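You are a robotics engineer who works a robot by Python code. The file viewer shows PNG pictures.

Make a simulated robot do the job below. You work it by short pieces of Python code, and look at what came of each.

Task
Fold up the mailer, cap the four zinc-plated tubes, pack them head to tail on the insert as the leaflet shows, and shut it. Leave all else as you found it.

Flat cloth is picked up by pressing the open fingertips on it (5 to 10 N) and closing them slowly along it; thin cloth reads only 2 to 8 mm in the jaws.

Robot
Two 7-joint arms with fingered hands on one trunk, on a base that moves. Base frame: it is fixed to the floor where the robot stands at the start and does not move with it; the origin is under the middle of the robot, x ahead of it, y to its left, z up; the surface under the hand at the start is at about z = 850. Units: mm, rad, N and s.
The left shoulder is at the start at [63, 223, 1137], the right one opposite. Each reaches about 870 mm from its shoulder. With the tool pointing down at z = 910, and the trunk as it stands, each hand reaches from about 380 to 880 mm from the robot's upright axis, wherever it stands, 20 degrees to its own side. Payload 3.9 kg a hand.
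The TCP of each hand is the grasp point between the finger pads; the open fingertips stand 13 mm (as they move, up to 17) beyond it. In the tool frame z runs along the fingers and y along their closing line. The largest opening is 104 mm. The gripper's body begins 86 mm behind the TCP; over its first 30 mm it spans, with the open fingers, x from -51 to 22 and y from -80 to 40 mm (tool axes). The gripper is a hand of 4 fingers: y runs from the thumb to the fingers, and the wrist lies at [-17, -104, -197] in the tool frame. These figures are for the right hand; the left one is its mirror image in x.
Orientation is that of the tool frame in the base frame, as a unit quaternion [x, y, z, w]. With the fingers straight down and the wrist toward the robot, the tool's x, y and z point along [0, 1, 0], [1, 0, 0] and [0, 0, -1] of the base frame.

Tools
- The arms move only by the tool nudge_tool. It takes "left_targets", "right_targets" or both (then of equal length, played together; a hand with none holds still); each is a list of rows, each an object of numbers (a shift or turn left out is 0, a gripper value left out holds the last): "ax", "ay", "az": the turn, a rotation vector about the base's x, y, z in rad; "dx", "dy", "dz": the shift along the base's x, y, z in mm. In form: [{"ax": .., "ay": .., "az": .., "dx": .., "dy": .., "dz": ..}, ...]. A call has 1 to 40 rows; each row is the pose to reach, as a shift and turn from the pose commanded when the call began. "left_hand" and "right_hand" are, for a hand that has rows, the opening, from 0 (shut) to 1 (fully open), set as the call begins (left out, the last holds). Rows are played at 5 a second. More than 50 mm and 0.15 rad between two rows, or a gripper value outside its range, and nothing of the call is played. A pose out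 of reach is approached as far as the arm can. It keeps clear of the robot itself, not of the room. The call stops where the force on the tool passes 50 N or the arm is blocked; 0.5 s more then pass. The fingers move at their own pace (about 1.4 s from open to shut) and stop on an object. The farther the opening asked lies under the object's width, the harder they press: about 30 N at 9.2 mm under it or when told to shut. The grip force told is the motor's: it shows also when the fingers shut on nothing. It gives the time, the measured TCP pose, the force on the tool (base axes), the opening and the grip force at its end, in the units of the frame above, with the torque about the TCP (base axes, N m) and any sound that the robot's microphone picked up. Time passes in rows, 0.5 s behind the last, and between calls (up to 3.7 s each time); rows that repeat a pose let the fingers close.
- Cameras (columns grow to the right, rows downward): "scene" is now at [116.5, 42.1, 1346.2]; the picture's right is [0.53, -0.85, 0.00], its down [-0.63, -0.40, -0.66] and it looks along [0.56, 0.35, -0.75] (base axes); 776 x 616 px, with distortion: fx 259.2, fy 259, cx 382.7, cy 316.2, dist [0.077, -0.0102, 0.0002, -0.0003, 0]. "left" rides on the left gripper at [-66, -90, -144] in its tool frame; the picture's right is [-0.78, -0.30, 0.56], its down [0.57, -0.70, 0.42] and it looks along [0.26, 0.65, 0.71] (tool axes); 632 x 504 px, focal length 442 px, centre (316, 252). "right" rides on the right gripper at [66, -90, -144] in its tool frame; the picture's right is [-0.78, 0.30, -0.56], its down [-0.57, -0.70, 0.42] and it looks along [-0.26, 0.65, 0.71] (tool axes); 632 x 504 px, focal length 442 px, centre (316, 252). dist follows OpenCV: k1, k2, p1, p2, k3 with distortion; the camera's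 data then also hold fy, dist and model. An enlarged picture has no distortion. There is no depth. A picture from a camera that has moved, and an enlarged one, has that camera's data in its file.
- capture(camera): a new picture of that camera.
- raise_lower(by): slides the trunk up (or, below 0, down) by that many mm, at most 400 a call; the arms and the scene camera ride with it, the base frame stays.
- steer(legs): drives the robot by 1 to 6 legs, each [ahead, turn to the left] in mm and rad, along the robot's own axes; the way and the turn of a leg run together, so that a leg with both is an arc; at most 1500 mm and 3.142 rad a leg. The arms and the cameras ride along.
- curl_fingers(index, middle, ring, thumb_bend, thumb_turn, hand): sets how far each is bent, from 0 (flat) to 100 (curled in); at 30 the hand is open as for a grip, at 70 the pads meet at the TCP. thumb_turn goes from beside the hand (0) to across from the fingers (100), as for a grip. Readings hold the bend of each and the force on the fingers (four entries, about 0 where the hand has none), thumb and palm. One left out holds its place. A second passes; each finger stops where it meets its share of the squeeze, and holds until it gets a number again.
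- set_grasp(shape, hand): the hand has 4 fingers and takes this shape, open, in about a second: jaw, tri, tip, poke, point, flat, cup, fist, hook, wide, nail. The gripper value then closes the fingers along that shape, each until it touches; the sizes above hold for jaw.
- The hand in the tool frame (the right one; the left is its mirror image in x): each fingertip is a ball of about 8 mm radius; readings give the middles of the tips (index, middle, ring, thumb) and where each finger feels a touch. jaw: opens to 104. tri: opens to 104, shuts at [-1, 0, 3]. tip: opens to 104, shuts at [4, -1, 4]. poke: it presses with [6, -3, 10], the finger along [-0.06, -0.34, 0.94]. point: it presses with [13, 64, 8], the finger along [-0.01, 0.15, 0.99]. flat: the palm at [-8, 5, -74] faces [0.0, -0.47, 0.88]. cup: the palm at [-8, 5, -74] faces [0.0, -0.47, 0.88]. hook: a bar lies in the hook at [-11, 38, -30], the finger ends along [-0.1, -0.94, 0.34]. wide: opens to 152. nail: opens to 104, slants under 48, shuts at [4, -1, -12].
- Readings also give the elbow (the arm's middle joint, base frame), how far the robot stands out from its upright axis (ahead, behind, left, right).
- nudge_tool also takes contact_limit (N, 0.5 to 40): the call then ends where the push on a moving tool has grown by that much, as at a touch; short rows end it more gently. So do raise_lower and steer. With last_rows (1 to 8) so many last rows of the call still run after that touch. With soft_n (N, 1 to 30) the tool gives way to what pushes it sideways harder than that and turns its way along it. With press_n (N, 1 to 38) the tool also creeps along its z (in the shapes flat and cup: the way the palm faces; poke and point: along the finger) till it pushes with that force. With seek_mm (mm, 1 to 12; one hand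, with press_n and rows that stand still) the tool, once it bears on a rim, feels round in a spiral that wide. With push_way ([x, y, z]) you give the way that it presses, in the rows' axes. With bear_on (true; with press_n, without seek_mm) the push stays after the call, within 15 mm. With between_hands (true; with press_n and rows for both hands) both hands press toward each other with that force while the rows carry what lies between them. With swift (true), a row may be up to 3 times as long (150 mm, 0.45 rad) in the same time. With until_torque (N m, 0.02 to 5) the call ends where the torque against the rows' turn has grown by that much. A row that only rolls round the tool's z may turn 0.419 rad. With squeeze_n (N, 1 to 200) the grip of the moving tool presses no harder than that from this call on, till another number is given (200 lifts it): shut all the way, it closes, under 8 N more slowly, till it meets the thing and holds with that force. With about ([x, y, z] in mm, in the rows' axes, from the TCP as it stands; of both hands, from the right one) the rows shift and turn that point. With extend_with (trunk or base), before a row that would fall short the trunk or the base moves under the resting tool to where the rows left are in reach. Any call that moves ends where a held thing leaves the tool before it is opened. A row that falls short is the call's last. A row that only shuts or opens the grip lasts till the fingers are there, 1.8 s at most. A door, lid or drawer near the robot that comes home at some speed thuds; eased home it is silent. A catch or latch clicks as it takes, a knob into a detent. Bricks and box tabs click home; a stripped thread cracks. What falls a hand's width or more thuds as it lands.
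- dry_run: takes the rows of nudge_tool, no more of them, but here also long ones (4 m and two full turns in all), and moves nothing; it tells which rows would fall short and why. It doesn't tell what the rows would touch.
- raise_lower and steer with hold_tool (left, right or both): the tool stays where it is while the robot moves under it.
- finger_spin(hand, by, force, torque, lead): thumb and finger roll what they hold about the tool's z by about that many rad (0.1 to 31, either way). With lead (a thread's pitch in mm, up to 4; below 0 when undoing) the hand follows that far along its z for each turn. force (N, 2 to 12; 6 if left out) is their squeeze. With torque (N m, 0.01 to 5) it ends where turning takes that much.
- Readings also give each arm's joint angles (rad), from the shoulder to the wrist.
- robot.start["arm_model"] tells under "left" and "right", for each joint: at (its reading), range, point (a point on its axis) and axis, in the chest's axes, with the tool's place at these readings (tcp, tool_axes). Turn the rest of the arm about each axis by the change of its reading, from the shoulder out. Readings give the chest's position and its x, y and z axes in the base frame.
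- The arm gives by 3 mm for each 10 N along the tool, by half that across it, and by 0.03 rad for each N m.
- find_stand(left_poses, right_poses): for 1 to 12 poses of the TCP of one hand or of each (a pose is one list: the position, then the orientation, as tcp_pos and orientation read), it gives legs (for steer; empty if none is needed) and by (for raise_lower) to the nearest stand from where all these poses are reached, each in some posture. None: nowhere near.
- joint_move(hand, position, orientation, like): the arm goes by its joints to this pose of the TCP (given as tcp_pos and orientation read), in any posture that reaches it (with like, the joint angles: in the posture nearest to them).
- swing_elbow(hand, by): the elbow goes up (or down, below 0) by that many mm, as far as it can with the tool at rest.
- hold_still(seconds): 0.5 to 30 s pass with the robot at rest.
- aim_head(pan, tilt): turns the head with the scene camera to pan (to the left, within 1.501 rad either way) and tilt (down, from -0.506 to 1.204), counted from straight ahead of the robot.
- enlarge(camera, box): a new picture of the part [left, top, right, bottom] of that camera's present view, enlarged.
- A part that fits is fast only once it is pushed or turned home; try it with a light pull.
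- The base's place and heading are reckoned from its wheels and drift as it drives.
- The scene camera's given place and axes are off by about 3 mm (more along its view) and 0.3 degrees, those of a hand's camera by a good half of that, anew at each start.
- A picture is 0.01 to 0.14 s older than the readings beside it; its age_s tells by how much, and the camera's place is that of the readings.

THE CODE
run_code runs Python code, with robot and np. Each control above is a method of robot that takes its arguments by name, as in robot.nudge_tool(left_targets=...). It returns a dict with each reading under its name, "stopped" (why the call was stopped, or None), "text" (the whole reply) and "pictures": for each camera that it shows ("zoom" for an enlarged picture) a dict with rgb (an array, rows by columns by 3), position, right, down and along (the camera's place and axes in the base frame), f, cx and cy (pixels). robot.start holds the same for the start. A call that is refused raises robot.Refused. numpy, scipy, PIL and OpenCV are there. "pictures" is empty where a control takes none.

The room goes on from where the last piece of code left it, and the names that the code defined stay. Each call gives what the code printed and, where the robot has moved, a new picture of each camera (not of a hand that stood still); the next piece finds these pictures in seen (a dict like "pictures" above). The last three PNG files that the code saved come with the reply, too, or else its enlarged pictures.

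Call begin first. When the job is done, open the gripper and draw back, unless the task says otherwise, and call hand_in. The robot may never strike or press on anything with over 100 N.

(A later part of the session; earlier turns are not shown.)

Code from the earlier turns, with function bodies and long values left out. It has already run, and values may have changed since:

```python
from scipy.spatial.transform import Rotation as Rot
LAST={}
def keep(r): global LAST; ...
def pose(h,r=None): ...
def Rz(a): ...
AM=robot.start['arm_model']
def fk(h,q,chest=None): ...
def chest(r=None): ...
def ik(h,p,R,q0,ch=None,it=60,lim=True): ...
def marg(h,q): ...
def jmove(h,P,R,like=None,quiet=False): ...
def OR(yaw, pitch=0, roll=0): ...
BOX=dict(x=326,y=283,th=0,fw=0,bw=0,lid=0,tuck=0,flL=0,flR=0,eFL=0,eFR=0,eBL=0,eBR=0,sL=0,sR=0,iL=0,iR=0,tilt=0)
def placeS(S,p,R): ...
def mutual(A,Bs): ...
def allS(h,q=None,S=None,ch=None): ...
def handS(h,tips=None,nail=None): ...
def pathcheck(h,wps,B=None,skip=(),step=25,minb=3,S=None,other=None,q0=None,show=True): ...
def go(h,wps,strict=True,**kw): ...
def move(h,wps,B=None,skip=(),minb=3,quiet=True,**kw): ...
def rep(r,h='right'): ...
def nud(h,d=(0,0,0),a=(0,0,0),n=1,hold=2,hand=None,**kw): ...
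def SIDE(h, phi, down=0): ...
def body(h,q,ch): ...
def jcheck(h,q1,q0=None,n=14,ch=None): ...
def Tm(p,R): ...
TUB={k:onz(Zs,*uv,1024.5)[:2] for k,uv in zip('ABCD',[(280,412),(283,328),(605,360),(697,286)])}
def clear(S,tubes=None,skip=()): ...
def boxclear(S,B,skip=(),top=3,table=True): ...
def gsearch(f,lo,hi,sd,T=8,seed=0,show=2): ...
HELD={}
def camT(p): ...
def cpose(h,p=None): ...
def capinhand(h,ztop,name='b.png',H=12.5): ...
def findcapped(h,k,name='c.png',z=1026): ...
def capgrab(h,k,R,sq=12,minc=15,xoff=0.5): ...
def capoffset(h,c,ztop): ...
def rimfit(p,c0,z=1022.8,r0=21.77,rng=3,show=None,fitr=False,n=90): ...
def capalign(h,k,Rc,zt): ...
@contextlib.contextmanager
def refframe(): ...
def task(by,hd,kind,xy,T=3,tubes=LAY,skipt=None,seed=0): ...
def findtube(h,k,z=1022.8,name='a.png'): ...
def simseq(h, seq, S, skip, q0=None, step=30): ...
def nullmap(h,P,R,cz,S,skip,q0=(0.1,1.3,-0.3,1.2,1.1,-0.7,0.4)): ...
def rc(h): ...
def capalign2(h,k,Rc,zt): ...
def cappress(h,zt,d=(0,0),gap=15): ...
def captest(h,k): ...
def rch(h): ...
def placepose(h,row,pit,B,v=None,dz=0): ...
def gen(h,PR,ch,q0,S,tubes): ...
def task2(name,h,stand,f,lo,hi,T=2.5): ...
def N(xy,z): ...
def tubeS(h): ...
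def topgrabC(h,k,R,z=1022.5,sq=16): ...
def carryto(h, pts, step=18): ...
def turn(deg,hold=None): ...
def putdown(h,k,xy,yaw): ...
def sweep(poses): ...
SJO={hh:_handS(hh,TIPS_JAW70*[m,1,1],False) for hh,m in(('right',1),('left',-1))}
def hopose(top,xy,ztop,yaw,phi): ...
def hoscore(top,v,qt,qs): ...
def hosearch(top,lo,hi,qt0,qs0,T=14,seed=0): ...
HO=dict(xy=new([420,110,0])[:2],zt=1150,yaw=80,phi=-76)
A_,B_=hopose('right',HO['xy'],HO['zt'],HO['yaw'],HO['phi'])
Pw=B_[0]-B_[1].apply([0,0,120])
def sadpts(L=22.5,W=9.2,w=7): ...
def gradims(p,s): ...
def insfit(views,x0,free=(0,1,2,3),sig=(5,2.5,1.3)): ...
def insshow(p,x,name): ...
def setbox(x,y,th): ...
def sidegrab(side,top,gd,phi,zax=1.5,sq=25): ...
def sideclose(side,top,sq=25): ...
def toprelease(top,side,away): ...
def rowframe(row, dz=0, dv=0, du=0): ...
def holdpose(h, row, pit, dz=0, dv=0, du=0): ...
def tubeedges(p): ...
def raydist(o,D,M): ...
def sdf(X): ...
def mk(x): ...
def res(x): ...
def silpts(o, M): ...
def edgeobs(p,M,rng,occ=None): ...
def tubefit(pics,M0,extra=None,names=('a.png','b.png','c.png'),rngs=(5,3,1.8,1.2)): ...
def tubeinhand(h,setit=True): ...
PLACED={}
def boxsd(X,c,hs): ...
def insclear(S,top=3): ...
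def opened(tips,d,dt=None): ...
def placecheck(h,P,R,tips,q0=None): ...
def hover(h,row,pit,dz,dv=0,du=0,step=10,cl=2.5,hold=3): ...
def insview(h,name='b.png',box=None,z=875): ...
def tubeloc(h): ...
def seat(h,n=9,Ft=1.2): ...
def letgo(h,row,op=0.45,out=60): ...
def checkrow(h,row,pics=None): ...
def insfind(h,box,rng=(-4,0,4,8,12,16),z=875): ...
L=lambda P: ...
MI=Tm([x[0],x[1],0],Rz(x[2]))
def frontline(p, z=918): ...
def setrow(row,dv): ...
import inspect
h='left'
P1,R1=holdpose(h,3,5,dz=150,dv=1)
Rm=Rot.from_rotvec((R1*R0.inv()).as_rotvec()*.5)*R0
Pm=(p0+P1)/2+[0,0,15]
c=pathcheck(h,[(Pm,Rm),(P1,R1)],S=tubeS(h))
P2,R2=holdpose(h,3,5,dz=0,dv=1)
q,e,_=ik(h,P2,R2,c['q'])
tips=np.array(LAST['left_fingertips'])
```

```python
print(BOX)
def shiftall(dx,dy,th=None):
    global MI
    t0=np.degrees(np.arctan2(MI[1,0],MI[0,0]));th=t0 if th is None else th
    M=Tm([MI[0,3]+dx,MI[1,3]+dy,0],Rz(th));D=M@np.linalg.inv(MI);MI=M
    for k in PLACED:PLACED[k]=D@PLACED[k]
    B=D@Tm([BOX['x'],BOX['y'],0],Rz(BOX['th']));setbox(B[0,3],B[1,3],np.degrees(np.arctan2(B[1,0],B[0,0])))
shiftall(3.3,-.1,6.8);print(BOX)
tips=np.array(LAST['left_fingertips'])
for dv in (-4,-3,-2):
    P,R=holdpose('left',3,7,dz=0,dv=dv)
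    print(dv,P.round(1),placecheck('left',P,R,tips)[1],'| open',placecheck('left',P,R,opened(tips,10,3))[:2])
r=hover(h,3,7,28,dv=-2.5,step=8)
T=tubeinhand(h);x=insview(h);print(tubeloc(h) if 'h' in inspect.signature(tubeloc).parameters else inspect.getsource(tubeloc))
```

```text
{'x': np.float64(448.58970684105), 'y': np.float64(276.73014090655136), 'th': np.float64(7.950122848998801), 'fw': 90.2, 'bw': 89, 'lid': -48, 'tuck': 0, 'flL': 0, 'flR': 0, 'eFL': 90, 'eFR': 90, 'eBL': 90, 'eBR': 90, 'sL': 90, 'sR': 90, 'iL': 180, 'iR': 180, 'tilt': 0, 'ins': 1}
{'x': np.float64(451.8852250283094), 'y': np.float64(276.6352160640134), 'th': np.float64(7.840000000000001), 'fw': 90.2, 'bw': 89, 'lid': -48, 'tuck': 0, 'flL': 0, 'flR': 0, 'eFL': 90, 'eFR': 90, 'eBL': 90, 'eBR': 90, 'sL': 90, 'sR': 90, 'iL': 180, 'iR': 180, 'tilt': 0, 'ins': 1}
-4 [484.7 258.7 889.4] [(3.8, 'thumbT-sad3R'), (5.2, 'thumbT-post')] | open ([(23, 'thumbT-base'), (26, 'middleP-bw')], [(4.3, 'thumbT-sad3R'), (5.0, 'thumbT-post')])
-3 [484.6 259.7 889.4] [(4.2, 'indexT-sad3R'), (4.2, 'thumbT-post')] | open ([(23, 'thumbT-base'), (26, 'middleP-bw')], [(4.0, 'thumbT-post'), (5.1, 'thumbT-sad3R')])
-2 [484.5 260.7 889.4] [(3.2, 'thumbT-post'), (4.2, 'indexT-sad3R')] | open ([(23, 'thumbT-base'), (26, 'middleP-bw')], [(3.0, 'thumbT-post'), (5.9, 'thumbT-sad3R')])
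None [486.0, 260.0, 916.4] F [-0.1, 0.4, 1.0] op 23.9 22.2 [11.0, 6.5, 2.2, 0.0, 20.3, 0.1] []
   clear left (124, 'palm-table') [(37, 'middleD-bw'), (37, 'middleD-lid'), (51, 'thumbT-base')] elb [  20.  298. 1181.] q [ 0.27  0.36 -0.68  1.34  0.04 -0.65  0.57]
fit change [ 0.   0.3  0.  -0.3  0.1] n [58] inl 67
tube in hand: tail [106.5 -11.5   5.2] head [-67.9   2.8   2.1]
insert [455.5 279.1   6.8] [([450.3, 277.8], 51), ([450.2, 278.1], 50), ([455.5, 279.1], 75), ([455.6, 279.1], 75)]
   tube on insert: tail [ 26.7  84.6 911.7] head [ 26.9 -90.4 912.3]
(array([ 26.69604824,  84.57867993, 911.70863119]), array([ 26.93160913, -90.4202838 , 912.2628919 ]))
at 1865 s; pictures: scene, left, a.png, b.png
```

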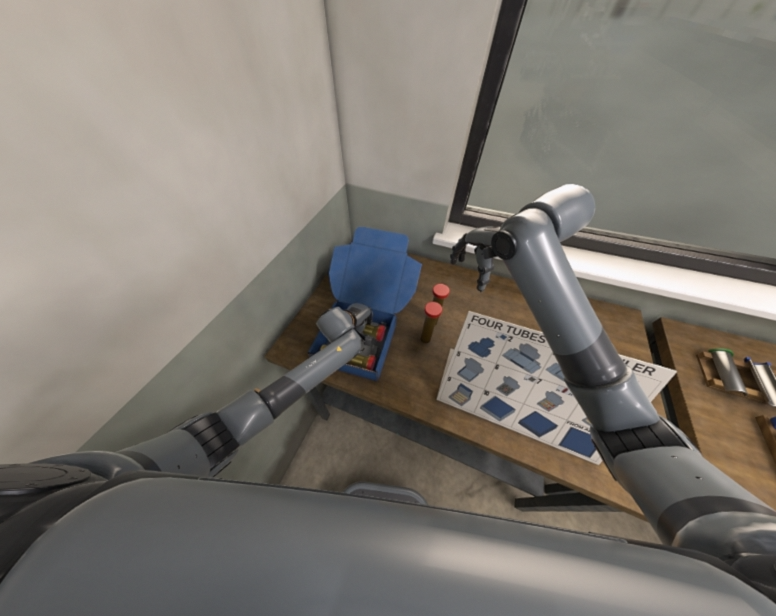

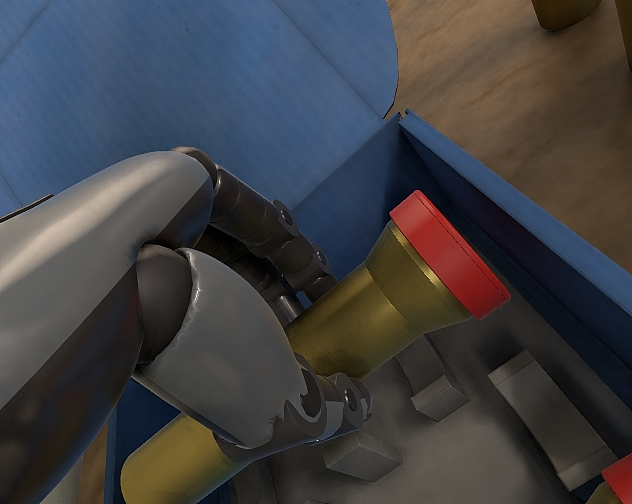

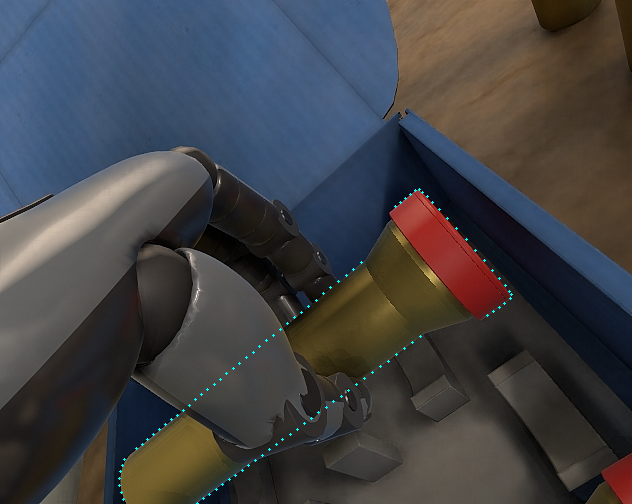

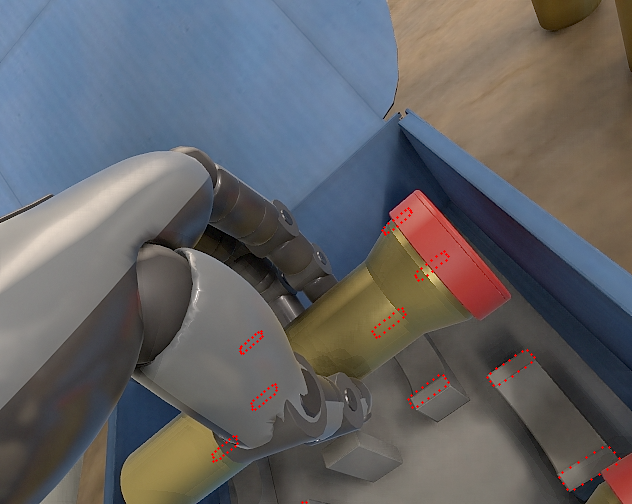

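```python
shiftall(.7,0)
r=hover(h,3,7,12,dv=-2.5,step=4,cl=2);tubeloc(h)
if not r['stopped']:
    r=hover(h,3,7,4,dv=-2.5,step=2,cl=2);tubeloc(h)
print(r['left_touch'],r.get('left_mean force'))
```

```text
None [485.0, 260.9, 900.9] F [0.1, 0.3, -0.2] op 24.4 22.5 [11.2, 6.9, 1.6, 0.0, 20.0, 0.0] []
   clear left (108, 'palm-table') [(34, 'middleP-bw'), (34, 'middleP-lid'), (35, 'thumbT-base')] elb [  22.  288. 1174.] q [ 0.27  0.33 -0.68  1.28  0.   -0.61  0.58]
   tube on insert: tail [ 25.4  85.1 897.7] head [ 25.6 -89.9 896.7]
None [485.3, 259.6, 893.3] F [-0.3, -0.1, -0.2] op 24.4 22.2 [11.1, 6.9, 1.7, 0.0, 20.0, 0.1] []
   clear left (101, 'palm-table') [(28, 'thumbT-base'), (32, 'middleP-bw'), (32, 'middleP-lid')] elb [  25.  288. 1181.] q [ 0.27  0.32 -0.68  1.25  0.   -0.58  0.58]
   tube on insert: tail [ 25.6  83.9 889.5] head [ 26.  -91.1 890. ]
[[-8.7, 15.6, 4.7], [10.7, 15.3, 3.5], [31.6, 13.5, 1.9], [-0.7, -19.7, 2.6]] [0.18, -0.05, 0.14]
at 1868 s; pictures: scene, left
```

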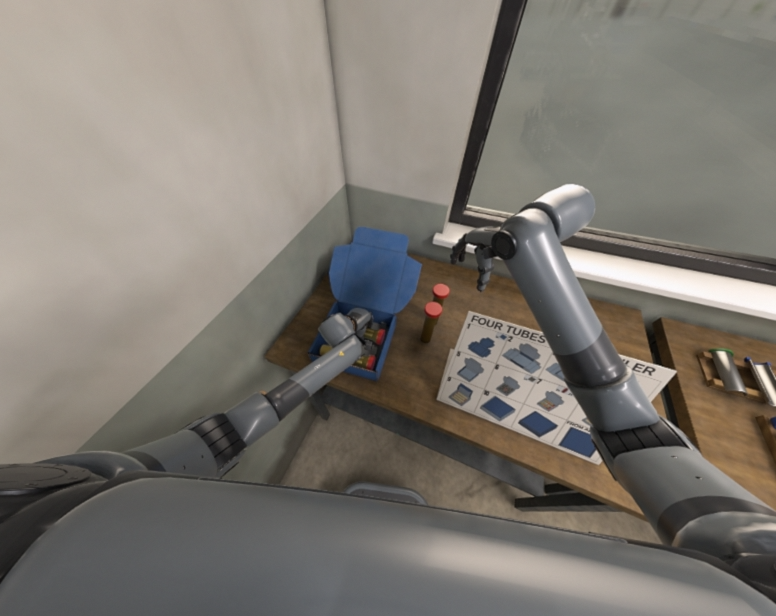

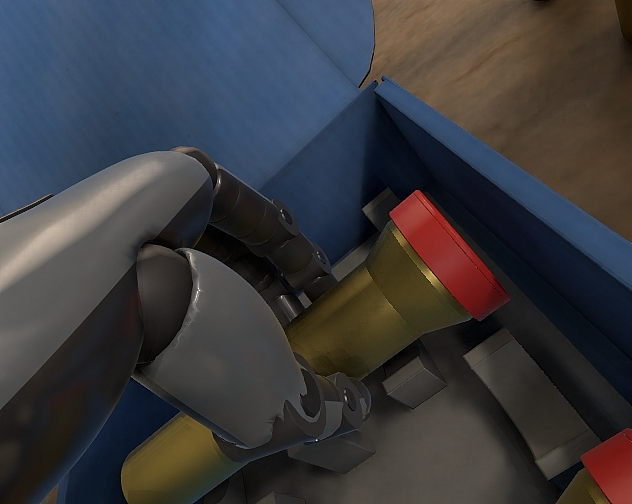

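```python
seat(h,n=10,Ft=1.8);tubeloc(h);print(LAST['left_touch'])
```

```text
None [484.8, 259.7, 892.3] F [-0.1, -0.2, 0.2] op 24.4 21.9 [11.1, 6.8, 1.7, 0.1, 20.2, 0.0] []
     F [-0.16 -0.19  0.1 ] Tq [-0.04 -0.02  0.05] z 891.8
None [485.5, 259.4, 891.1] F [0.2, 0.1, 0.1] op 24.3 22.2 [11.1, 6.7, 2.5, 0.0, 20.6, 0.0] []
     F [-0.46 -0.   -0.21] Tq [0.   0.   0.04] z 890.3
None [486.0, 260.1, 891.6] F [-0.3, 0.7, 1.1] op 24.4 22.0 [11.1, 6.8, 2.5, 0.0, 20.7, 0.1] []
     F [-0.63  0.06 -0.19] Tq [-0.01  0.01  0.03] z 889.9
None [484.6, 259.7, 888.8] F [0.0, 1.4, 0.0] op 24.4 22.6 [11.2, 6.9, 2.1, 0.1, 20.6, 0.1] []
     F [-0.52  0.03  0.1 ] Tq [-0.03  0.    0.05] z 887.8
None [484.9, 260.1, 888.3] F [-0.5, -0.9, -0.3] op 24.4 21.9 [12.3, 6.2, 2.4, 0.0, 21.9, 0.1] []
     F [-1.01 -0.04  0.12] Tq [-0.01 -0.03  0.04] z 887.3
None [484.5, 260.1, 887.6] F [-1.1, -1.1, -1.0] op 24.8 21.6 [10.9, 7.1, 2.0, 0.0, 21.4, 0.0] []
     F [-1.56 -0.14 -0.15] Tq [-0.01  0.    0.09] z 886.6
None [484.8, 259.1, 888.0] F [-1.9, 0.0, 1.0] op 24.3 21.9 [11.0, 6.9, 2.5, 0.0, 21.9, 0.0] []
     F [-1.1  -0.17  0.  ] Tq [-0.01 -0.03  0.06] z 886.1
None [485.9, 260.3, 885.6] F [-2.1, -0.4, 1.8] op 24.8 21.7 [10.9, 7.4, 1.8, 0.0, 22.9, 0.1] []
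     F [-1.65 -0.23  0.57] Tq [0.01 0.03 0.06] z 886.9
None [486.1, 260.3, 885.4] F [-3.2, 0.4, 3.9] op 24.8 21.9 [11.1, 7.4, 2.3, 0.0, 23.6, 0.0] []
     F [-3.25 -0.16  3.47] Tq [-0.01  0.    0.05] z 886.7
   tube on insert: tail [ 24.3  85.5 882.8] head [ 25.1 -89.5 883.2]
[[-8.9, 16.3, 4.5], [11.2, 14.0, 3.7], [30.4, 12.9, 1.4], [0.0, -21.0, 2.5]]
at 1882 s; pictures: scene, left
```

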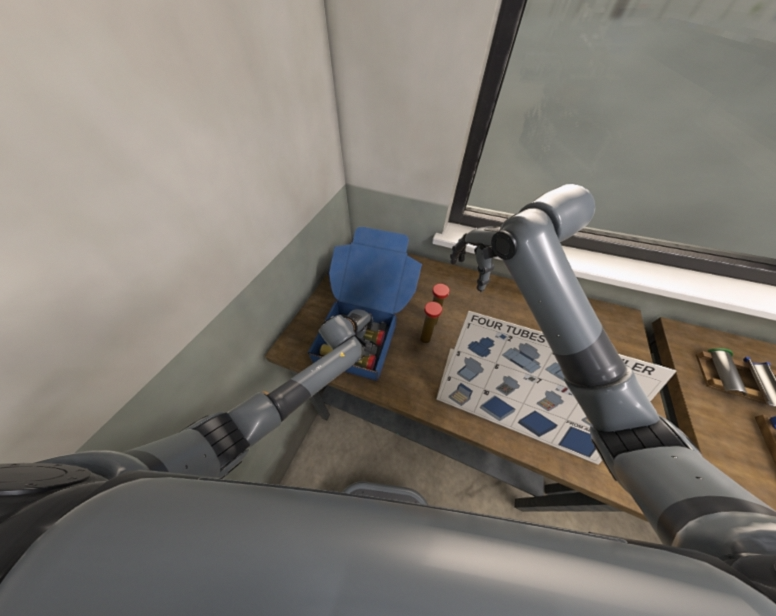

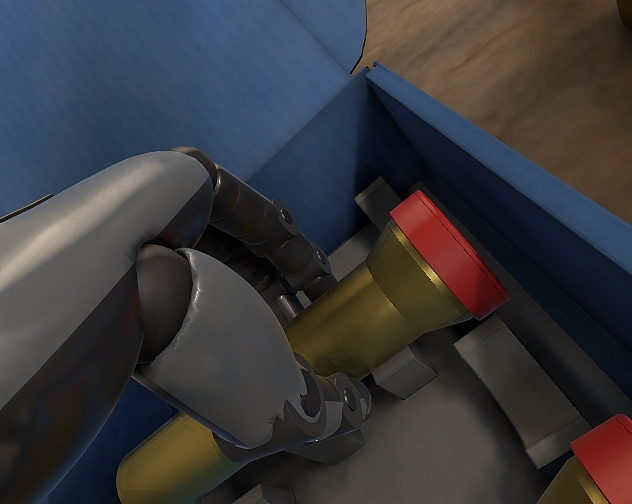

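```python
tips=np.array(LAST['left_fingertips']);P,R=cpose(h);print(placecheck(h,P+[-1,0,1],R,opened(tips,12,4))[:2])
r=nud(h,(-1,0,1.0),hand=0.41,hold=7);print(r['left_fingertips'],r['left_mean force'],r.get('left_touch'))
```

```text
([(20, 'thumbT-base'), (26, 'middleP-bw')], [(1.5, 'thumbT-post'), (6.7, 'thumbT-sad3R')])
None [484.4, 259.4, 885.0] F [-0.6, 0.4, -0.4] op 41.8 0.0 [0.0, 0.0, 0.1, 0.0, 0.0, 0.0] []
[[-9.5, 29.4, 3.6], [10.9, 29.1, 4.2], [31.8, 28.7, 0.4], [0.4, -29.5, 3.0]] [-0.27, -0.22, 0.37] None
at 1884 s; pictures: scene, left
```

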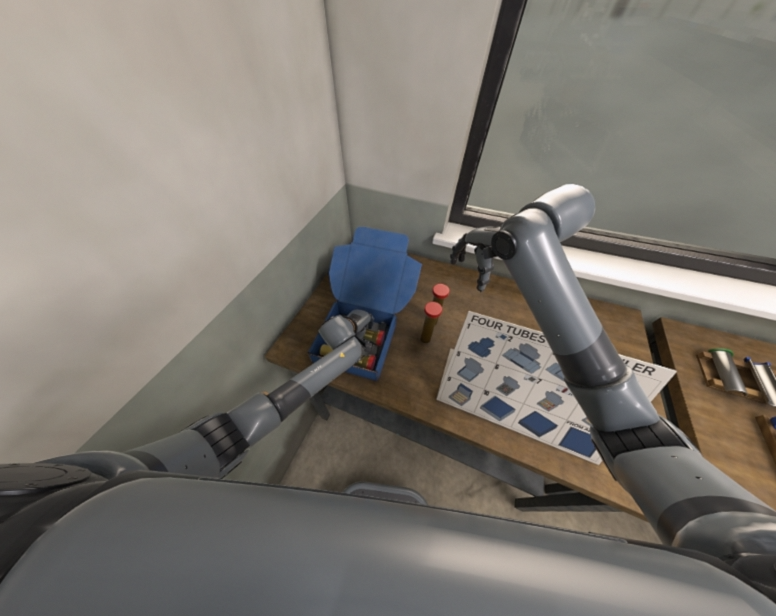

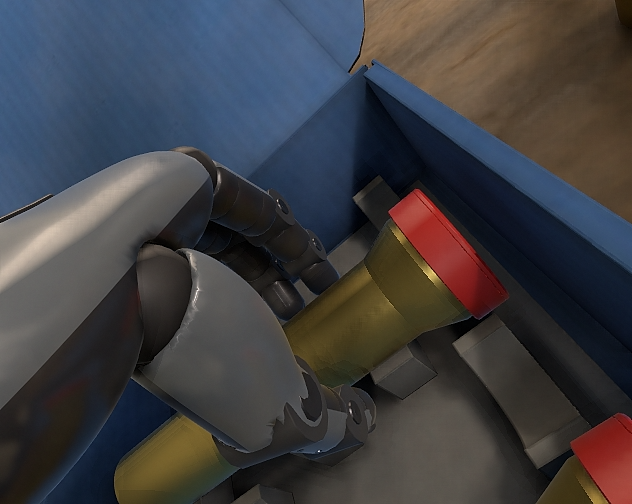

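```python
HELD.pop(h);setrow(3,-2.5)
p0,R0=pose(h);z=R0.apply([0,0,1])
r=go(h,[(p0-z*24+[-.7,0,0],None)],step=4,quiet=True,contact_limit=3);rep(r,h);assert not r['stopped']
r=go(h,[(p0-z*60+[0,0,45],None)],step=12,hold=3,quiet=True,contact_limit=3);rep(r,h);assert not r['stopped']
M=checkrow(h,3)
x=insview(h)
```

```text
None [481.3, 258.5, 909.4] F [0.2, -0.1, -0.1] op 41.8 0.1 [0.1, 0.0, 0.0, 0.1, 0.0, 0.0] []
None [476.8, 258.7, 989.0] F [-0.4, -0.2, 0.8] op 41.8 0.0 [0.1, 0.0, 0.0, 0.1, 0.0, 0.0] []
fit change [-0.6 -0.   0.8 -0.3 -0.1] n [59] inl 53
row 3 tail [ 25.7  84.2 885. ] head [ 25.2 -90.8 884.9]
insert [456.8 278.8   6.8] [([452.0, 278.0], 78), ([456.8, 278.8], 125), ([456.8, 278.8], 125), ([456.8, 278.8], 125)]
at 1890 s; pictures: scene, left, a.png, b.png
```

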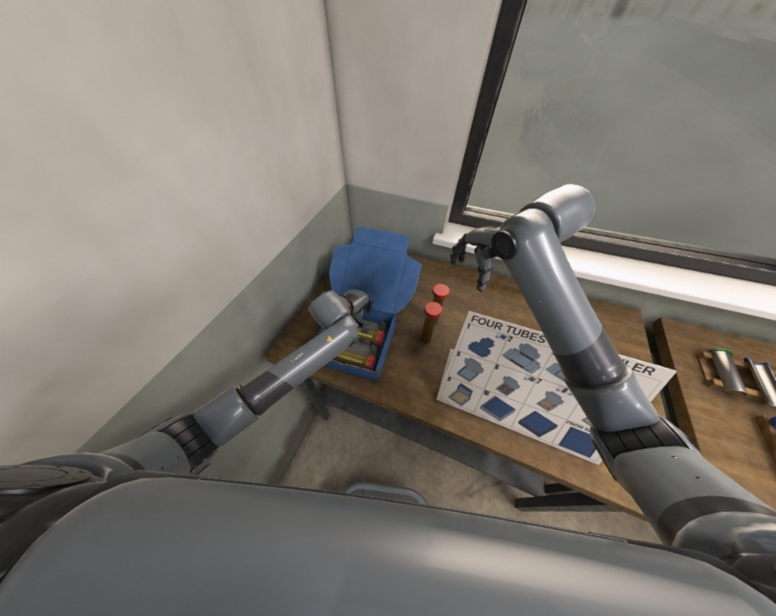

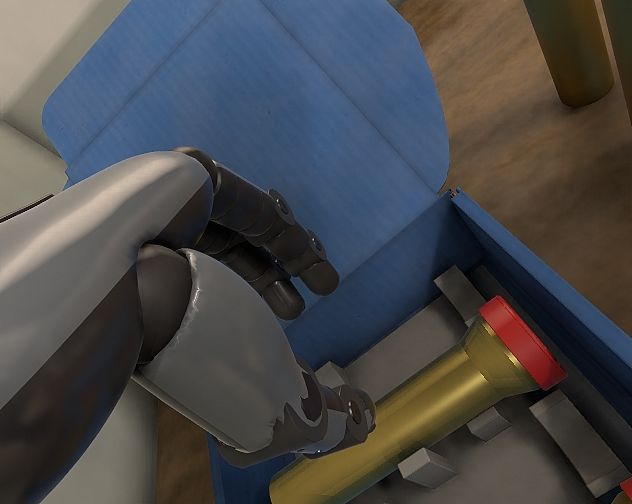

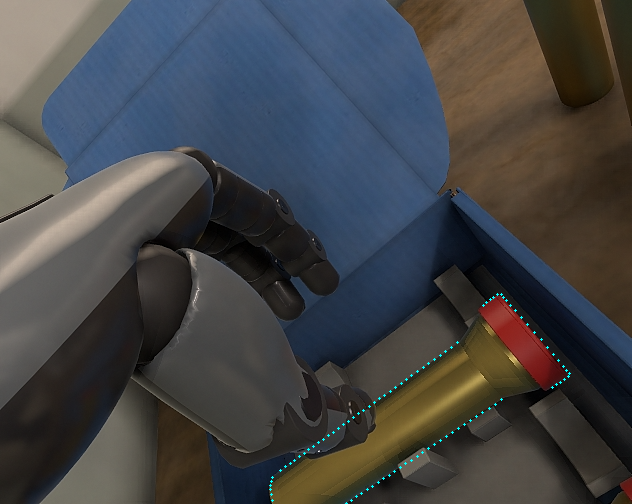

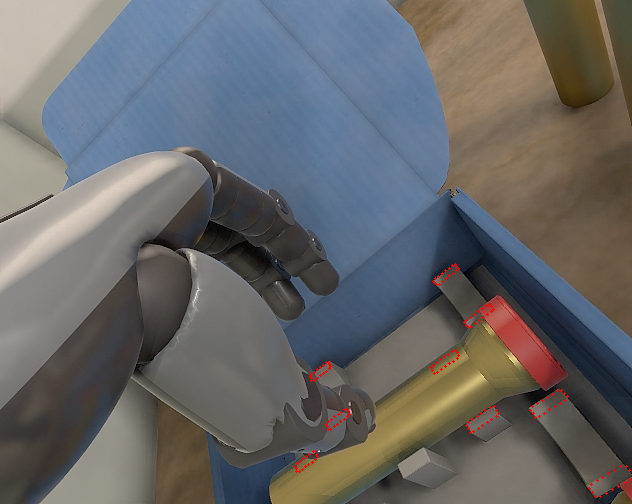

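```python
setrow(3,-3.3)
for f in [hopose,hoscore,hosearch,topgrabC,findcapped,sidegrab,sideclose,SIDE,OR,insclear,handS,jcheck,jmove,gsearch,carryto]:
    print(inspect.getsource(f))
print(HO,TUB)
```

```text
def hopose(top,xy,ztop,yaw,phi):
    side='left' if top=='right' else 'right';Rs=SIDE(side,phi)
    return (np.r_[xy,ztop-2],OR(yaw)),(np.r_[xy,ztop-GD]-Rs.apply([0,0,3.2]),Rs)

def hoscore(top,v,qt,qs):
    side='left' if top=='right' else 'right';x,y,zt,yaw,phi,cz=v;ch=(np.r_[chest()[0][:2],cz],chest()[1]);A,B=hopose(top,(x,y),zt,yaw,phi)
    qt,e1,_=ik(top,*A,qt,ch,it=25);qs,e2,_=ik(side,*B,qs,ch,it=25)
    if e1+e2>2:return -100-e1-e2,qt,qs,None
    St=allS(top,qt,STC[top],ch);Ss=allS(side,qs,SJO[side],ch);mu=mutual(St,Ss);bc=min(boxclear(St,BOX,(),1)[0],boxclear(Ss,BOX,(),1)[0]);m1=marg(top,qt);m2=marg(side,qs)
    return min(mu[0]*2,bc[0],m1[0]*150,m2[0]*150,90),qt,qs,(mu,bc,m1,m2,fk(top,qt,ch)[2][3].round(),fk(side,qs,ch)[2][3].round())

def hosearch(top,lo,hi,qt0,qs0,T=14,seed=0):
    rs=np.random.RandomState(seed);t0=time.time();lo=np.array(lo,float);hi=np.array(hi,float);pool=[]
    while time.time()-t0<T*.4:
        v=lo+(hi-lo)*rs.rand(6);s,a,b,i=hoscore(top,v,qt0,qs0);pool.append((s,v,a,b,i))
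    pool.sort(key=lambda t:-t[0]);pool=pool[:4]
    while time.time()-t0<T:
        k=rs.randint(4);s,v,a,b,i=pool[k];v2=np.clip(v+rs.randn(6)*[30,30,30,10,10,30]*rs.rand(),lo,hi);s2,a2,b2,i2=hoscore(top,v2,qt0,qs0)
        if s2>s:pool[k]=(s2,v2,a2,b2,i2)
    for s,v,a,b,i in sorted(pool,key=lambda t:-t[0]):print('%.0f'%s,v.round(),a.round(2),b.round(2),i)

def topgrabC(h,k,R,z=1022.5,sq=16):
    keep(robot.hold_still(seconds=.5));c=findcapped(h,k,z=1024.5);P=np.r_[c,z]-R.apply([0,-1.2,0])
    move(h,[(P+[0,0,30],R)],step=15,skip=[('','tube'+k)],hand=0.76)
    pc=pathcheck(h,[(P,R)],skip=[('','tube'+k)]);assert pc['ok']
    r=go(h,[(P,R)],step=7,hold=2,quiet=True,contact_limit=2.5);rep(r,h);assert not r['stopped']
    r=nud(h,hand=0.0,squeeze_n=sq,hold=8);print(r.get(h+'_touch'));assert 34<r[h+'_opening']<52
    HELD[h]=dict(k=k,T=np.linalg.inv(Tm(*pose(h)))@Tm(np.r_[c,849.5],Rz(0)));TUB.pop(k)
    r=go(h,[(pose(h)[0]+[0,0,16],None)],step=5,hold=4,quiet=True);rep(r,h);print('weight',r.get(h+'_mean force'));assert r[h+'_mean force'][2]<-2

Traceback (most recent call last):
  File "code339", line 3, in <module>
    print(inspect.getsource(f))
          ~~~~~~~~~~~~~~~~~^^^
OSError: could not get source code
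at 1890 s; pictures: none, as the robot has not moved
```

```python
def fside(k):
    def f(v,q0):
        phi,cz=v;ch=(np.r_[chest()[0][:2],cz],chest()[1]);Rs=SIDE('right',phi);P=N(TUB[k],1024.5-68)-Rs.apply([0,0,3])
        q,e,_=ik('right',P,Rs,q0,ch,it=30)
        if e>2:return -100-e,q,None
        S=allS('right',q,SJO['right'],ch);bc=boxclear(S,BOX,[('','tube'+k)],1)[0];m=marg('right',q)
        return min(bc[0],m[0]*150),q,(bc,m,fk('right',q,ch)[2][3].round())
    return f
for k in 'BD':
    print(k);gsearch(fside(k),[-20,950],[120,1450],np.array([20,80]),T=10,show=3)
print(TUB,N(TUB['B'],0))
```

```text
B
   40 [  28. 1406.] [ 0.27 -0.05 -0.6   1.01  1.53  1.13  0.36] ((40, 'wrist-TABLE'), (0.35, 2), array([ 165., -170., 1135.]))
   40 [  30. 1436.] [ 0.39 -0.03 -0.75  0.79  1.63  1.19  0.52] ((40, 'flange-LEAF'), (0.37, 2), array([ 193., -159., 1176.]))
   40 [  29. 1428.] [ 0.35 -0.06 -0.65  0.84  1.55  1.17  0.47] ((40, 'wrist-TABLE'), (0.34, 2), array([ 181., -157., 1164.]))
D
   -16 [  40. 1396.] [ 0.51  0.11 -0.73  0.84  1.71  0.94  0.52] ((-16, 'thumb1-tubeB'), (0.51, 2), array([ 239., -182., 1153.]))
   -16 [  38. 1341.] [ 0.26 -0.3   0.02  1.15  0.97  0.49  0.35] ((-16, 'thumb1-tubeB'), (0.1, 2), array([ 145., -120., 1080.]))
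   -16 [  35. 1345.] [ 0.32 -0.39  0.15  1.06  0.78  0.54  0.43] ((-16, 'thumb1-tubeB'), (0.01, 2), array([ 147.,  -96., 1097.]))
{'B': array([577.25575104,  61.6708722 ]), 'D': array([660.25347729,  63.76159642])} [5.72623795e+02 6.30850942e+01 3.41060513e-13]
at 1890 s; pictures: none, as the robot has not moved
```

```python
h='right'
for phi in (22,30,38):
    Rs=SIDE(h,phi);Pg=N(TUB['B'],1024.5-68)-Rs.apply([0,0,3]);Ppre=Pg-Rs.apply([0,0,50])
    p0,R0=pose(h);Rm=Rot.from_rotvec((Rs*R0.inv()).as_rotvec()*.5)*R0
    seq=[(np.r_[510,70,1215],R0,None),(np.r_[510,70,1190],Rm,None),(Ppre+[0,0,190],Rs,None),(Ppre,Rs,None),(Pg,Rs,None)]
    q=None
    print(phi,np.degrees((Rs*R0.inv()).magnitude()).round())
    for s in seq:
        o=simseq(h,[s],SJO[h],[('','tubeB')] if s[0] is Pg else [],q0=q);q=o[3];print('   ',o)
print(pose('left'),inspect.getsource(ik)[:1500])
```

```text
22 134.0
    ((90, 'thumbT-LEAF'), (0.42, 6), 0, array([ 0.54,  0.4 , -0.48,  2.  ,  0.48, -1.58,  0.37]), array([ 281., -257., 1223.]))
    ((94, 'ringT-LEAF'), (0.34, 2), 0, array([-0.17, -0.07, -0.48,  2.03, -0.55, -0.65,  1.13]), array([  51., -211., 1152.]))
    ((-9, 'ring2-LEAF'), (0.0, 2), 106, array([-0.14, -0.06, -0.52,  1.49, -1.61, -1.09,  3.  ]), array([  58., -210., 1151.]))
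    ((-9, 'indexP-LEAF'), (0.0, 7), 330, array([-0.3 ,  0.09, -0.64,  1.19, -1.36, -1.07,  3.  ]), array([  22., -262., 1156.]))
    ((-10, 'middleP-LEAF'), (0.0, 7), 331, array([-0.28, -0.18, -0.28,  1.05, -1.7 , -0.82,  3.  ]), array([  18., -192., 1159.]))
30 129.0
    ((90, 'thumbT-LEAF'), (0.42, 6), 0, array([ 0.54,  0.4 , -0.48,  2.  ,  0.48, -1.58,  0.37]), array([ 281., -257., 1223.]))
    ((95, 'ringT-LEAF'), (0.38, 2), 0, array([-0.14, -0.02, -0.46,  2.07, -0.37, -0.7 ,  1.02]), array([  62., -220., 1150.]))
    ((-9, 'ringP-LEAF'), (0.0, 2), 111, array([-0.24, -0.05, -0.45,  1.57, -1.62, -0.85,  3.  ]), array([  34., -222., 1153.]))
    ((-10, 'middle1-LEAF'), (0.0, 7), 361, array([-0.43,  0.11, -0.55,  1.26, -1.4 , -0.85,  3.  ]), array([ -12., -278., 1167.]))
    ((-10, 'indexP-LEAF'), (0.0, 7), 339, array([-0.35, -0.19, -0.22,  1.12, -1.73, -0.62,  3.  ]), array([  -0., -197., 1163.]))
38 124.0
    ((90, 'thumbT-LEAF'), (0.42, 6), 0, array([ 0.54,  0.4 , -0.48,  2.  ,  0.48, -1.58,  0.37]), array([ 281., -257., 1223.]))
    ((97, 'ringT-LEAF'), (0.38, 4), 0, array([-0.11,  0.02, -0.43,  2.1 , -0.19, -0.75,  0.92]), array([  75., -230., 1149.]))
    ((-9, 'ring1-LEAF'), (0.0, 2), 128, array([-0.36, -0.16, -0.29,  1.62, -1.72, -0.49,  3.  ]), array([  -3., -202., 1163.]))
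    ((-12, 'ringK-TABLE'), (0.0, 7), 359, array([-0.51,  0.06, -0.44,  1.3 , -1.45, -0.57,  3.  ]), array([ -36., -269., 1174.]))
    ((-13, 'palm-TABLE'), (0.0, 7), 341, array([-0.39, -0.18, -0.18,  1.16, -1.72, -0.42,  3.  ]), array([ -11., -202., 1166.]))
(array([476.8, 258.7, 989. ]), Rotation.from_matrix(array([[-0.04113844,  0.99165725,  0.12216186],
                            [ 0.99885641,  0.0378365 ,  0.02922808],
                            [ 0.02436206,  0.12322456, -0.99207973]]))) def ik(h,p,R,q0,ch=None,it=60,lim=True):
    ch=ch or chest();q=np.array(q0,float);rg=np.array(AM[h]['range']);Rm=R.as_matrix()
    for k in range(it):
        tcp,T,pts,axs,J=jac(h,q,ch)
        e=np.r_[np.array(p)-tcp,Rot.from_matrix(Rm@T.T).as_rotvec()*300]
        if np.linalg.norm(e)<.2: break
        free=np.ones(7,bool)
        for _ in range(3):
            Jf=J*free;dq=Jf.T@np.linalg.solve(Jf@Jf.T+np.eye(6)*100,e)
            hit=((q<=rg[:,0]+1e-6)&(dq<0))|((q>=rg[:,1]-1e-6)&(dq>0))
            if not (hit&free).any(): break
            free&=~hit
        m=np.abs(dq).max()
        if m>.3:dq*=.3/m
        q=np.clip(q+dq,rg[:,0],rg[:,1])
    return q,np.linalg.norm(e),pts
at 1890 s; pictures: none, as the robot has not moved
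```

```python
tipsC=np.array([[9.5,21.5,3.7],[-11.5,20,3.5],[-30.1,18.5,1.2],[1.7,-26,2.9]]);tipsO=np.array([[9.3,27.6,3.6],[-11,27.4,4.2],[-31.5,27,.4],[0,-27.6,3]])
def mkT(tail,head):
    a=np.array(head,float)-tail;a/=np.linalg.norm(a);x=np.cross([0,1.,0],a);x/=np.linalg.norm(x);return Tm(np.array(tail,float),Rot.from_matrix(np.c_[x,np.cross(a,x),a]))
HELD['right']=dict(k='B',T=mkT([-106.5,-10.5,5],[68,2.5,3]))
LAST_shape=LAST['right_shape']
def mindz(h,row,pit,du,tips,dv=0,c=1):
    for dz in range(0,45):
        P,R=holdpose(h,row,pit,dz=dz,du=du,dv=dv);A=placeS(handS(h,tips),P,R);a=insclear(A,1)[0];b=boxclear(A,BOX,(),1,table=False)[0]
        if a[0]>=c and b[0]>=c:return dz,a,b
    return 99,a,b
for row,pits,dus in((2,(-10,0,10),(0,)),(4,(10,20,30,40),(0,-4,-7))):
    for pit in pits:
        for du in dus:print(row,pit,du,mindz('right',row,pit,du,tipsC),mindz('right',row,pit,du,tipsO))
HELD.pop('right')
```

```text
2 -10 0 (21, (1.8, 'middleD-row3'), (42, 'indexT-base')) (24, (1.5, 'middleD-row3'), (44, 'middleT-base'))
2 0 0 (14, (1.9, 'middleD-row3'), (39, 'indexT-base')) (19, (1.4, 'middleT-row3'), (42, 'thumbD-fw'))
2 10 0 (12, (1.1, 'thumb3-row1'), (33, 'thumbP-fw')) (14, (1.5, 'thumb3-row1'), (34, 'thumbP-fw'))
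4 10 0 (34, (15.3, 'thumbT-row3'), (1, 'indexT-bw')) (40, (18.8, 'thumbT-row3'), (1, 'middleT-lid'))
4 10 -4 (29, (8.9, 'thumbT-row3'), (1, 'middleD-lid')) (36, (13.2, 'thumbT-row3'), (1, 'middleT-bw'))
4 10 -7 (26, (4.7, 'thumbT-row3'), (1, 'middleD-bw')) (33, (9.1, 'thumbT-row3'), (1, 'middleT-bw'))
4 20 0 (24, (5.5, 'thumb3-row3'), (1, 'indexT-bw')) (33, (11.0, 'thumbT-row3'), (1, 'middleT-lid'))
4 20 -4 (22, (1.5, 'thumb3-row3'), (2, 'middleD-lid')) (30, (6.0, 'thumbT-row3'), (1, 'middleT-bw'))
4 20 -7 (24, (1.2, 'thumbT-row3'), (6, 'middleD-bw')) (26, (1.1, 'thumbT-row3'), (1, 'middleT-bw'))
4 30 0 (26, (1.1, 'thumbD-row3'), (3, 'indexT-bw')) (27, (1.4, 'thumbD-row3'), (1, 'middleT-bw'))
4 30 -4 (28, (1.8, 'thumbD-row3'), (8, 'indexT-bw')) (28, (1.1, 'thumb3-row3'), (5, 'middleT-bw'))
4 30 -7 (29, (1.5, 'thumb3-row3'), (11, 'indexT-bw')) (30, (1.4, 'thumb3-row3'), (8, 'middleT-bw'))
4 40 0 (33, (1.2, 'thumbD-row3'), (11, 'indexT-bw')) (34, (1.4, 'thumbD-row3'), (12, 'middleT-lid'))
4 40 -4 (35, (1.9, 'thumbD-row3'), (15, 'indexT-bw')) (35, (1.2, 'thumbD-row3'), (15, 'middleT-lid'))
4 40 -7 (35, (1.3, 'thumbD-row3'), (18, 'indexT-bw')) (36, (1.8, 'thumbD-row3'), (18, 'middleT-bw'))
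at 1890 s; pictures: none, as the robot has not moved
```

```python
phi=30;Rs=SIDE(h,phi);Pg=N(TUB['B'],1024.5-68)-Rs.apply([0,0,3]);Ppre=Pg-Rs.apply([0,0,50])
qg=np.array([0.39,-0.03,-0.75,0.79,1.63,1.19,0.52])
for up in (120,190,250):
  for q0 in (qg,np.array([.4,.2,-.6,1.5,1.2,.8,.4]),np.array([.2,.0,-.4,1.6,1.2,.6,.4])):
    q,e,_=ik(h,Ppre+[0,0,up],Rs,q0);print(up,q.round(2),round(e),marg(h,q),fk(h,q,chest())[2][3].round());jcheck(h,q,n=25)
    print('     down',simseq(h,[(Ppre,Rs,None),(Pg,Rs,None)],SJO[h],[('','tubeB')],q0=q))
print(np.array(AM[h]['range']).round(2).tolist())
```

```text
120 [ 0.04  0.2  -0.71  1.67  1.75  1.16  0.01] 0 (0.6, 2) [ 127. -262. 1154.]
right joint path: box (-7, 'index1-LEAF') other (93, 'thumbT/cam') room (-7, 'index1-leaf') zmin 1024
     down ((-8, 'middleK-LEAF'), (0.35, 2), 0, array([ 0.41, -0.05, -0.74,  0.74,  1.62,  1.19,  0.55]), array([ 194., -152., 1182.]))
120 [-0.14 -0.07 -0.49  1.66  1.45  0.87  0.  ] 0 (0.33, 2) [  58. -207. 1152.]
right joint path: box (-7, 'index1-LEAF') other (91, 'thumbT/cam') room (-7, 'index1-leaf') zmin 1024
     down ((-8, 'middleK-LEAF'), (0.25, 2), 0, array([ 0.35, -0.15, -0.51,  0.73,  1.35,  1.1 ,  0.56]), array([ 174., -138., 1180.]))
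120 [-0.21 -0.24 -0.39  1.64  1.24  0.73  0.05] 0 (0.16, 2) [  30. -169. 1162.]
right joint path: box (-7, 'index1-LEAF') other (90, 'thumbT/palm') room (-7, 'index1-leaf') zmin 1024
     down ((-8, 'middleK-LEAF'), (0.16, 2), 0, array([ 0.33, -0.2 , -0.38,  0.71,  1.21,  1.06,  0.58]), array([ 167., -129., 1181.]))
190 [ 0.01  0.23 -0.66  1.9   1.84  1.16 -0.21] 0 (0.61, 4) [ 121. -272. 1154.]
right joint path: box (11, 'middleP-LEAF') other (93, 'wrist/fore') room (11, 'middleP-leaf') zmin 1082
     down ((-12, 'middleK-LEAF'), (0.35, 2), 0, array([ 0.4 , -0.06, -0.74,  0.74,  1.62,  1.19,  0.55]), array([ 194., -152., 1182.]))
190 [-0.22 -0.13 -0.46  1.89  1.55  0.78 -0.26] 0 (0.27, 2) [  34. -196. 1156.]
right joint path: box (11, 'middleP-LEAF') other (86, 'thumbT/cam') room (11, 'middleP-leaf') zmin 1078
     down ((-12, 'middleK-LEAF'), (0.25, 2), 0, array([ 0.34, -0.15, -0.49,  0.72,  1.33,  1.1 ,  0.56]), array([ 173., -137., 1180.]))
190 [-0.32 -0.36 -0.38  1.88  1.33  0.58 -0.22] 0 (0.04, 2) [  -0. -143. 1176.]
right joint path: box (11, 'middleP-LEAF') other (75, 'thumbT/cam') room (11, 'middleP-leaf') zmin 1079
     down ((-12, 'middleK-LEAF'), (0.04, 2), 0, array([ 0.33, -0.2 , -0.37,  0.71,  1.2 ,  1.06,  0.58]), array([ 166., -128., 1181.]))
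250 [ 0.01  0.22 -0.62  2.06  1.93  1.17 -0.39] 0 (0.46, 4) [ 123. -272. 1154.]
right joint path: box (60, 'ring1-LEAF') other (97, 'wrist/fore') room (60, 'ring1-leaf') zmin 1082
     down ((-11, 'middleK-LEAF'), (0.34, 2), 0, array([ 0.4 , -0.06, -0.73,  0.74,  1.61,  1.19,  0.55]), array([ 193., -152., 1182.]))
250 [-0.25 -0.21 -0.45  2.05  1.67  0.73 -0.5 ] 0 (0.2, 2) [  20. -179. 1161.]
right joint path: box (60, 'ring1-LEAF') other (85, 'thumbT/wrist') room (60, 'ring1-leaf') zmin 1078
     down ((-11, 'middleK-LEAF'), (0.2, 2), 0, array([ 0.34, -0.16, -0.48,  0.72,  1.32,  1.09,  0.57]), array([ 172., -136., 1180.]))
250 [-0.35 -0.4  -0.4   2.05  1.53  0.54 -0.51] 0 (0.0, 2) [  -9. -133. 1183.]
right joint path: box (60, 'ring1-LEAF') other (70, 'thumbT/wrist') room (60, 'ring1-leaf') zmin 1079
     down ((-11, 'middleK-LEAF'), (0.0, 2), 0, array([ 0.33, -0.19, -0.4 ,  0.71,  1.22,  1.06,  0.58]), array([ 167., -130., 1181.]))
[[-1.15, 2.97], [-0.4, 2.57], [-2.57, 2.57], [0.03, 2.51], [-2.86, 2.86], [-2.01, 2.01], [-3.0, 3.0]]
at 1890 s; pictures: none, as the robot has not moved
```

```python
Hi=np.array([470,95,1190.])
for phi in (20,26,32):
    Rs=SIDE(h,phi);Pg=N(TUB['B'],1024.5-68)-Rs.apply([0,0,3])
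    q,e,_=ik(h,Hi,Rs,np.array([0.05,0.22,-0.65,2.0,1.9,1.17,-0.3]));print(phi,q.round(2),round(e),marg(h,q),fk(h,q,chest())[2][3].round());jcheck(h,q,n=25)
    for s in [(np.r_[470,95,1000],Rs,None),(Pg+[-55,10,0],Rs,None),(Pg,Rs,None)]:
        o=simseq(h,[s],SJO[h],[('','tubeB')] if s[0] is Pg else [],q0=q);q=o[3];print('   ',o, mutual(allS(h,q,SJO[h]),allS('left')))
print(B_,Pw)
```

```text
20 [ 0.06 -0.02 -0.82  1.84  1.64  1.46 -0.32] 0 (0.38, 2) [ 110. -197. 1153.]
right joint path: box (85, 'thumbT-LEAF') other (17, 'wrist/fore') room (85, 'thumbT-leaf') zmin 1081
    ((50, 'middleT-tubeB'), (0.27, 2), 0, array([ 0.2 , -0.13, -0.82,  1.07,  1.6 ,  1.48,  0.28]), array([ 132., -153., 1165.])) (52, 'cam/fore')
    ((24, 'middleT-tubeB'), (0.2, 2), 0, array([ 0.4 , -0.2 , -0.74,  0.65,  1.64,  1.42,  0.53]), array([ 173., -116., 1188.])) (76, 'cam/cam')
    ((16, 'wrist-sR'), (0.16, 2), 10, array([ 0.54, -0.22, -0.59,  0.47,  1.58,  1.33,  0.6 ]), array([ 202.,  -99., 1208.])) (68, 'fore/cam')
26 [ 0.04  0.06 -0.82  1.92  1.71  1.37 -0.33] 0 (0.46, 2) [ 110. -221. 1151.]
right joint path: box (85, 'thumbT-LEAF') other (40, 'wrist/fore') room (85, 'thumbT-leaf') zmin 1079
    ((46, 'middleT-tubeB'), (0.36, 2), 0, array([ 0.15, -0.05, -0.86,  1.19,  1.61,  1.39,  0.26]), array([ 130., -180., 1158.])) (63, 'cam/fore')
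    ((19, 'middleT-tubeB'), (0.31, 2), 0, array([ 0.3 , -0.09, -0.8 ,  0.85,  1.63,  1.34,  0.47]), array([ 165., -154., 1172.])) (90, 'cam/cam')
    ((30, 'wrist-sR'), (0.28, 2), 0, array([ 0.48, -0.12, -0.74,  0.59,  1.66,  1.26,  0.59]), array([ 202., -126., 1195.])) (90, 'fore/cam')
32 [ 0.01  0.14 -0.81  1.99  1.79  1.27 -0.34] 0 (0.53, 4) [ 111. -245. 1151.]
right joint path: box (84, 'thumbT-LEAF') other (62, 'wrist/fore') room (84, 'thumbT-leaf') zmin 1079
    ((42, 'middleT-tubeB'), (0.44, 2), 0, array([ 0.12,  0.04, -0.89,  1.28,  1.62,  1.3 ,  0.25]), array([ 129., -205., 1154.])) (80, 'cam/cam')
    ((15, 'middleT-tubeB'), (0.41, 2), 0, array([ 0.26,  0.  , -0.85,  0.98,  1.63,  1.25,  0.46]), array([ 162., -183., 1164.])) (98, 'cam/cam')
    ((34, 'indexK-LEAF'), (0.39, 2), 0, array([ 0.4 , -0.01, -0.79,  0.79,  1.66,  1.18,  0.54]), array([ 197., -164., 1180.])) (99, 'fore/cam')
(array([ 414.53255369,  114.31912453, 1078.        ]), Rotation.from_matrix(array([[ 0.00000000e+00,  9.70295726e-01,  2.41921896e-01],
                            [ 0.00000000e+00,  2.41921896e-01, -9.70295726e-01],
                            [-1.00000000e+00,  0.00000000e+00,  5.55111512e-17]]))) [ 385.50192622  230.75461168 1078.        ]
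at 1890 s; pictures: none, as the robot has not moved
```

```python
r=move('left',[(np.array([465,335,1100.]),None)],step=30);rc('left')
keep(robot.set_grasp(shape='jaw',hand='right'))
r=move(h,[(np.array([500,60,1230.]),None)],step=30,hand=0.72,squeeze_n=200);rc(h)
phi=30;Rs=SIDE(h,phi);q,e,_=ik(h,Hi,Rs,np.array([0.05,0.22,-0.65,2.0,1.9,1.17,-0.3]));print(q.round(2),e)
if jcheck(h,q,n=25)>40:
    r=jmove(h,Hi,Rs,like=q);rc(h)
```

```text
left box (97, 'middleT-lid') other (239, 'cam/indexT') room (103, 'elbow-wall') marg (0.63, 4) e0
   clear left (104, 'elbow-wall') [(104, 'elbow-WALL'), (168, 'middleT-lid'), (171, 'thumbT-iL')] elb [  -6.  384. 1225.] q [ 0.27  0.69 -0.48  1.89  0.42 -1.04  0.44]
right box (99, 'thumbT-LEAF') other (196, 'indexD/cam') room (164, 'palm-leaf') marg (0.38, 6) e0
   clear right (183, 'palm-leaf') [(127, 'thumbT-LEAF'), (190, 'middleT-tubeB'), (206, 'ringT-tubeD')] elb [ 280. -263. 1224.] q [ 0.53  0.42 -0.46  2.07  0.51 -1.63  0.38]
[ 0.02  0.11 -0.81  1.97  1.76  1.3  -0.34] 0.1148064205318414
right joint path: box (81, 'ringD-LEAF') other (16, 'thumbT/cam') room (81, 'ringD-leaf') zmin 1079
at 1895 s; pictures: scene, right, left
```

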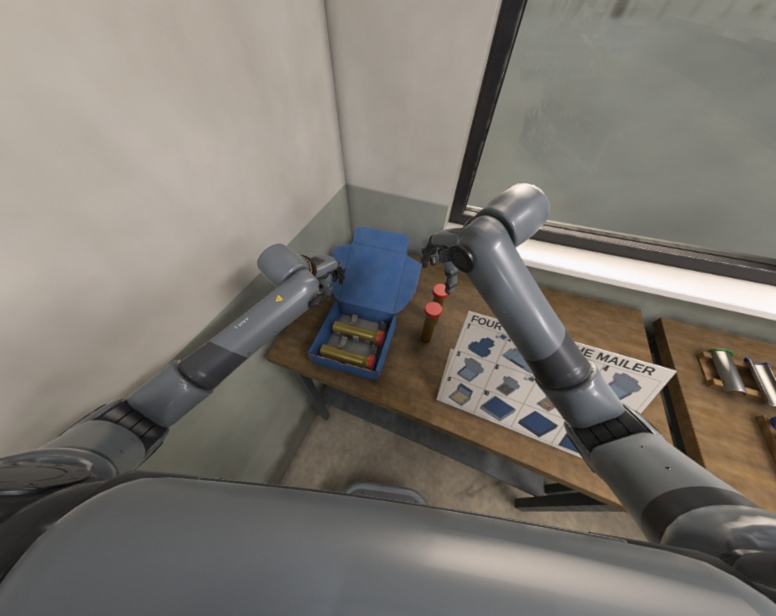

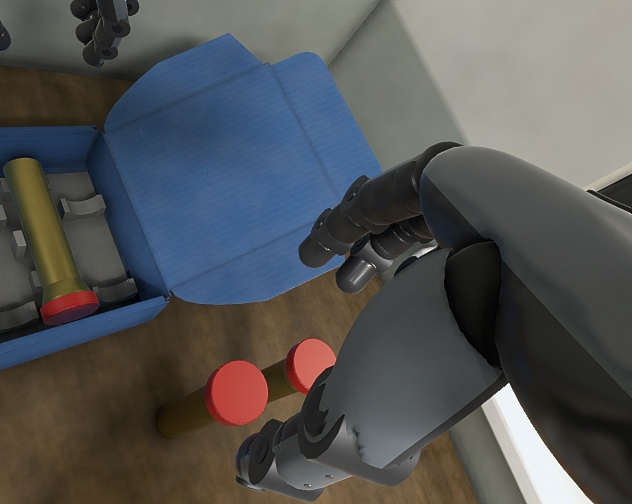

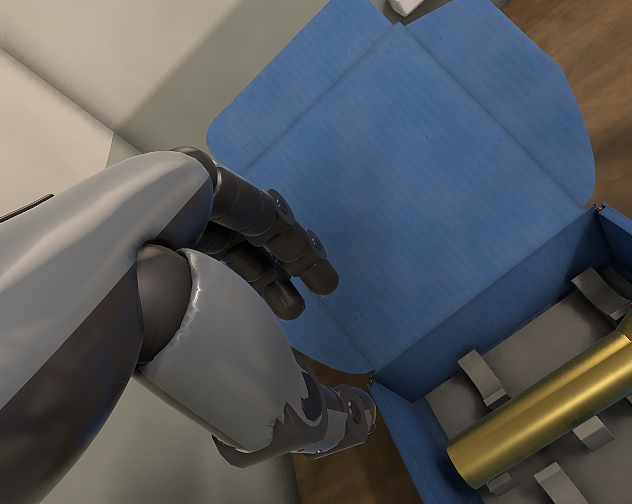

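```python
c=findcapped(h,'B',z=1024.5);print(c)
q0=np.array(LAST['right_joint angles'])
for f in np.linspace(0,1,7):print(fk(h,q0+(q-q0)*f,chest())[0].round())
for Hi2,ph in ((np.array([480,0,1260.]),30),(np.array([470,-30,1270.]),20),(np.array([500,30,1250.]),30)):
    R2=SIDE(h,ph);q2,e,_=ik(h,Hi2,R2,q);print(Hi2,q2.round(2),round(e),marg(h,q2));jcheck(h,q2,n=25);print(simseq(h,[(Hi+[0,0,50],Rs,None),(Hi,Rs,None)],SJO[h],[],q0=q2))
```

```text
capped B [568.6  59.1] r 26.09 inl 81 moved [-4. -4.]
[568.58524245  59.1052729 ]
[ 500.   58. 1228.]
[ 453.  167. 1229.]
[ 411.  234. 1271.]
[ 405.  249. 1323.]
[ 438.  219. 1340.]
[ 475.  161. 1293.]
[ 470.   95. 1190.]
[ 480.    0. 1260.] [-0.11  0.31 -0.63  2.36  1.98  1.23 -0.53] 0 (0.16, 4)
right joint path: box (106, 'ringT-LEAF') other (61, 'thumbT/cam') room (106, 'ringT-leaf') zmin 1087
((82, 'ring2-LEAF'), (0.16, 4), 0, array([ 0.02,  0.12, -0.81,  1.97,  1.76,  1.3 , -0.34]), array([ 112., -238., 1151.]))
[ 470.  -30. 1270.] [-0.14  0.25 -0.66  2.38  1.83  1.37 -0.56] 0 (0.13, 4)
right joint path: box (121, 'ringT-LEAF') other (60, 'thumbT/cam') room (121, 'ringT-leaf') zmin 1083
((82, 'ring2-LEAF'), (0.13, 4), 0, array([ 0.03,  0.12, -0.82,  1.97,  1.77,  1.31, -0.34]), array([ 113., -238., 1151.]))
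[ 500.   30. 1250.] [-0.03  0.24 -0.64  2.23  1.96  1.22 -0.52] 0 (0.29, 4)
right joint path: box (94, 'ringD-LEAF') other (54, 'thumbT/cam') room (94, 'ringD-leaf') zmin 1082
((82, 'ring2-LEAF'), (0.29, 4), 0, array([ 0.02,  0.11, -0.81,  1.97,  1.76,  1.3 , -0.34]), array([ 111., -237., 1151.]))
at 1895 s; pictures: c.png
```

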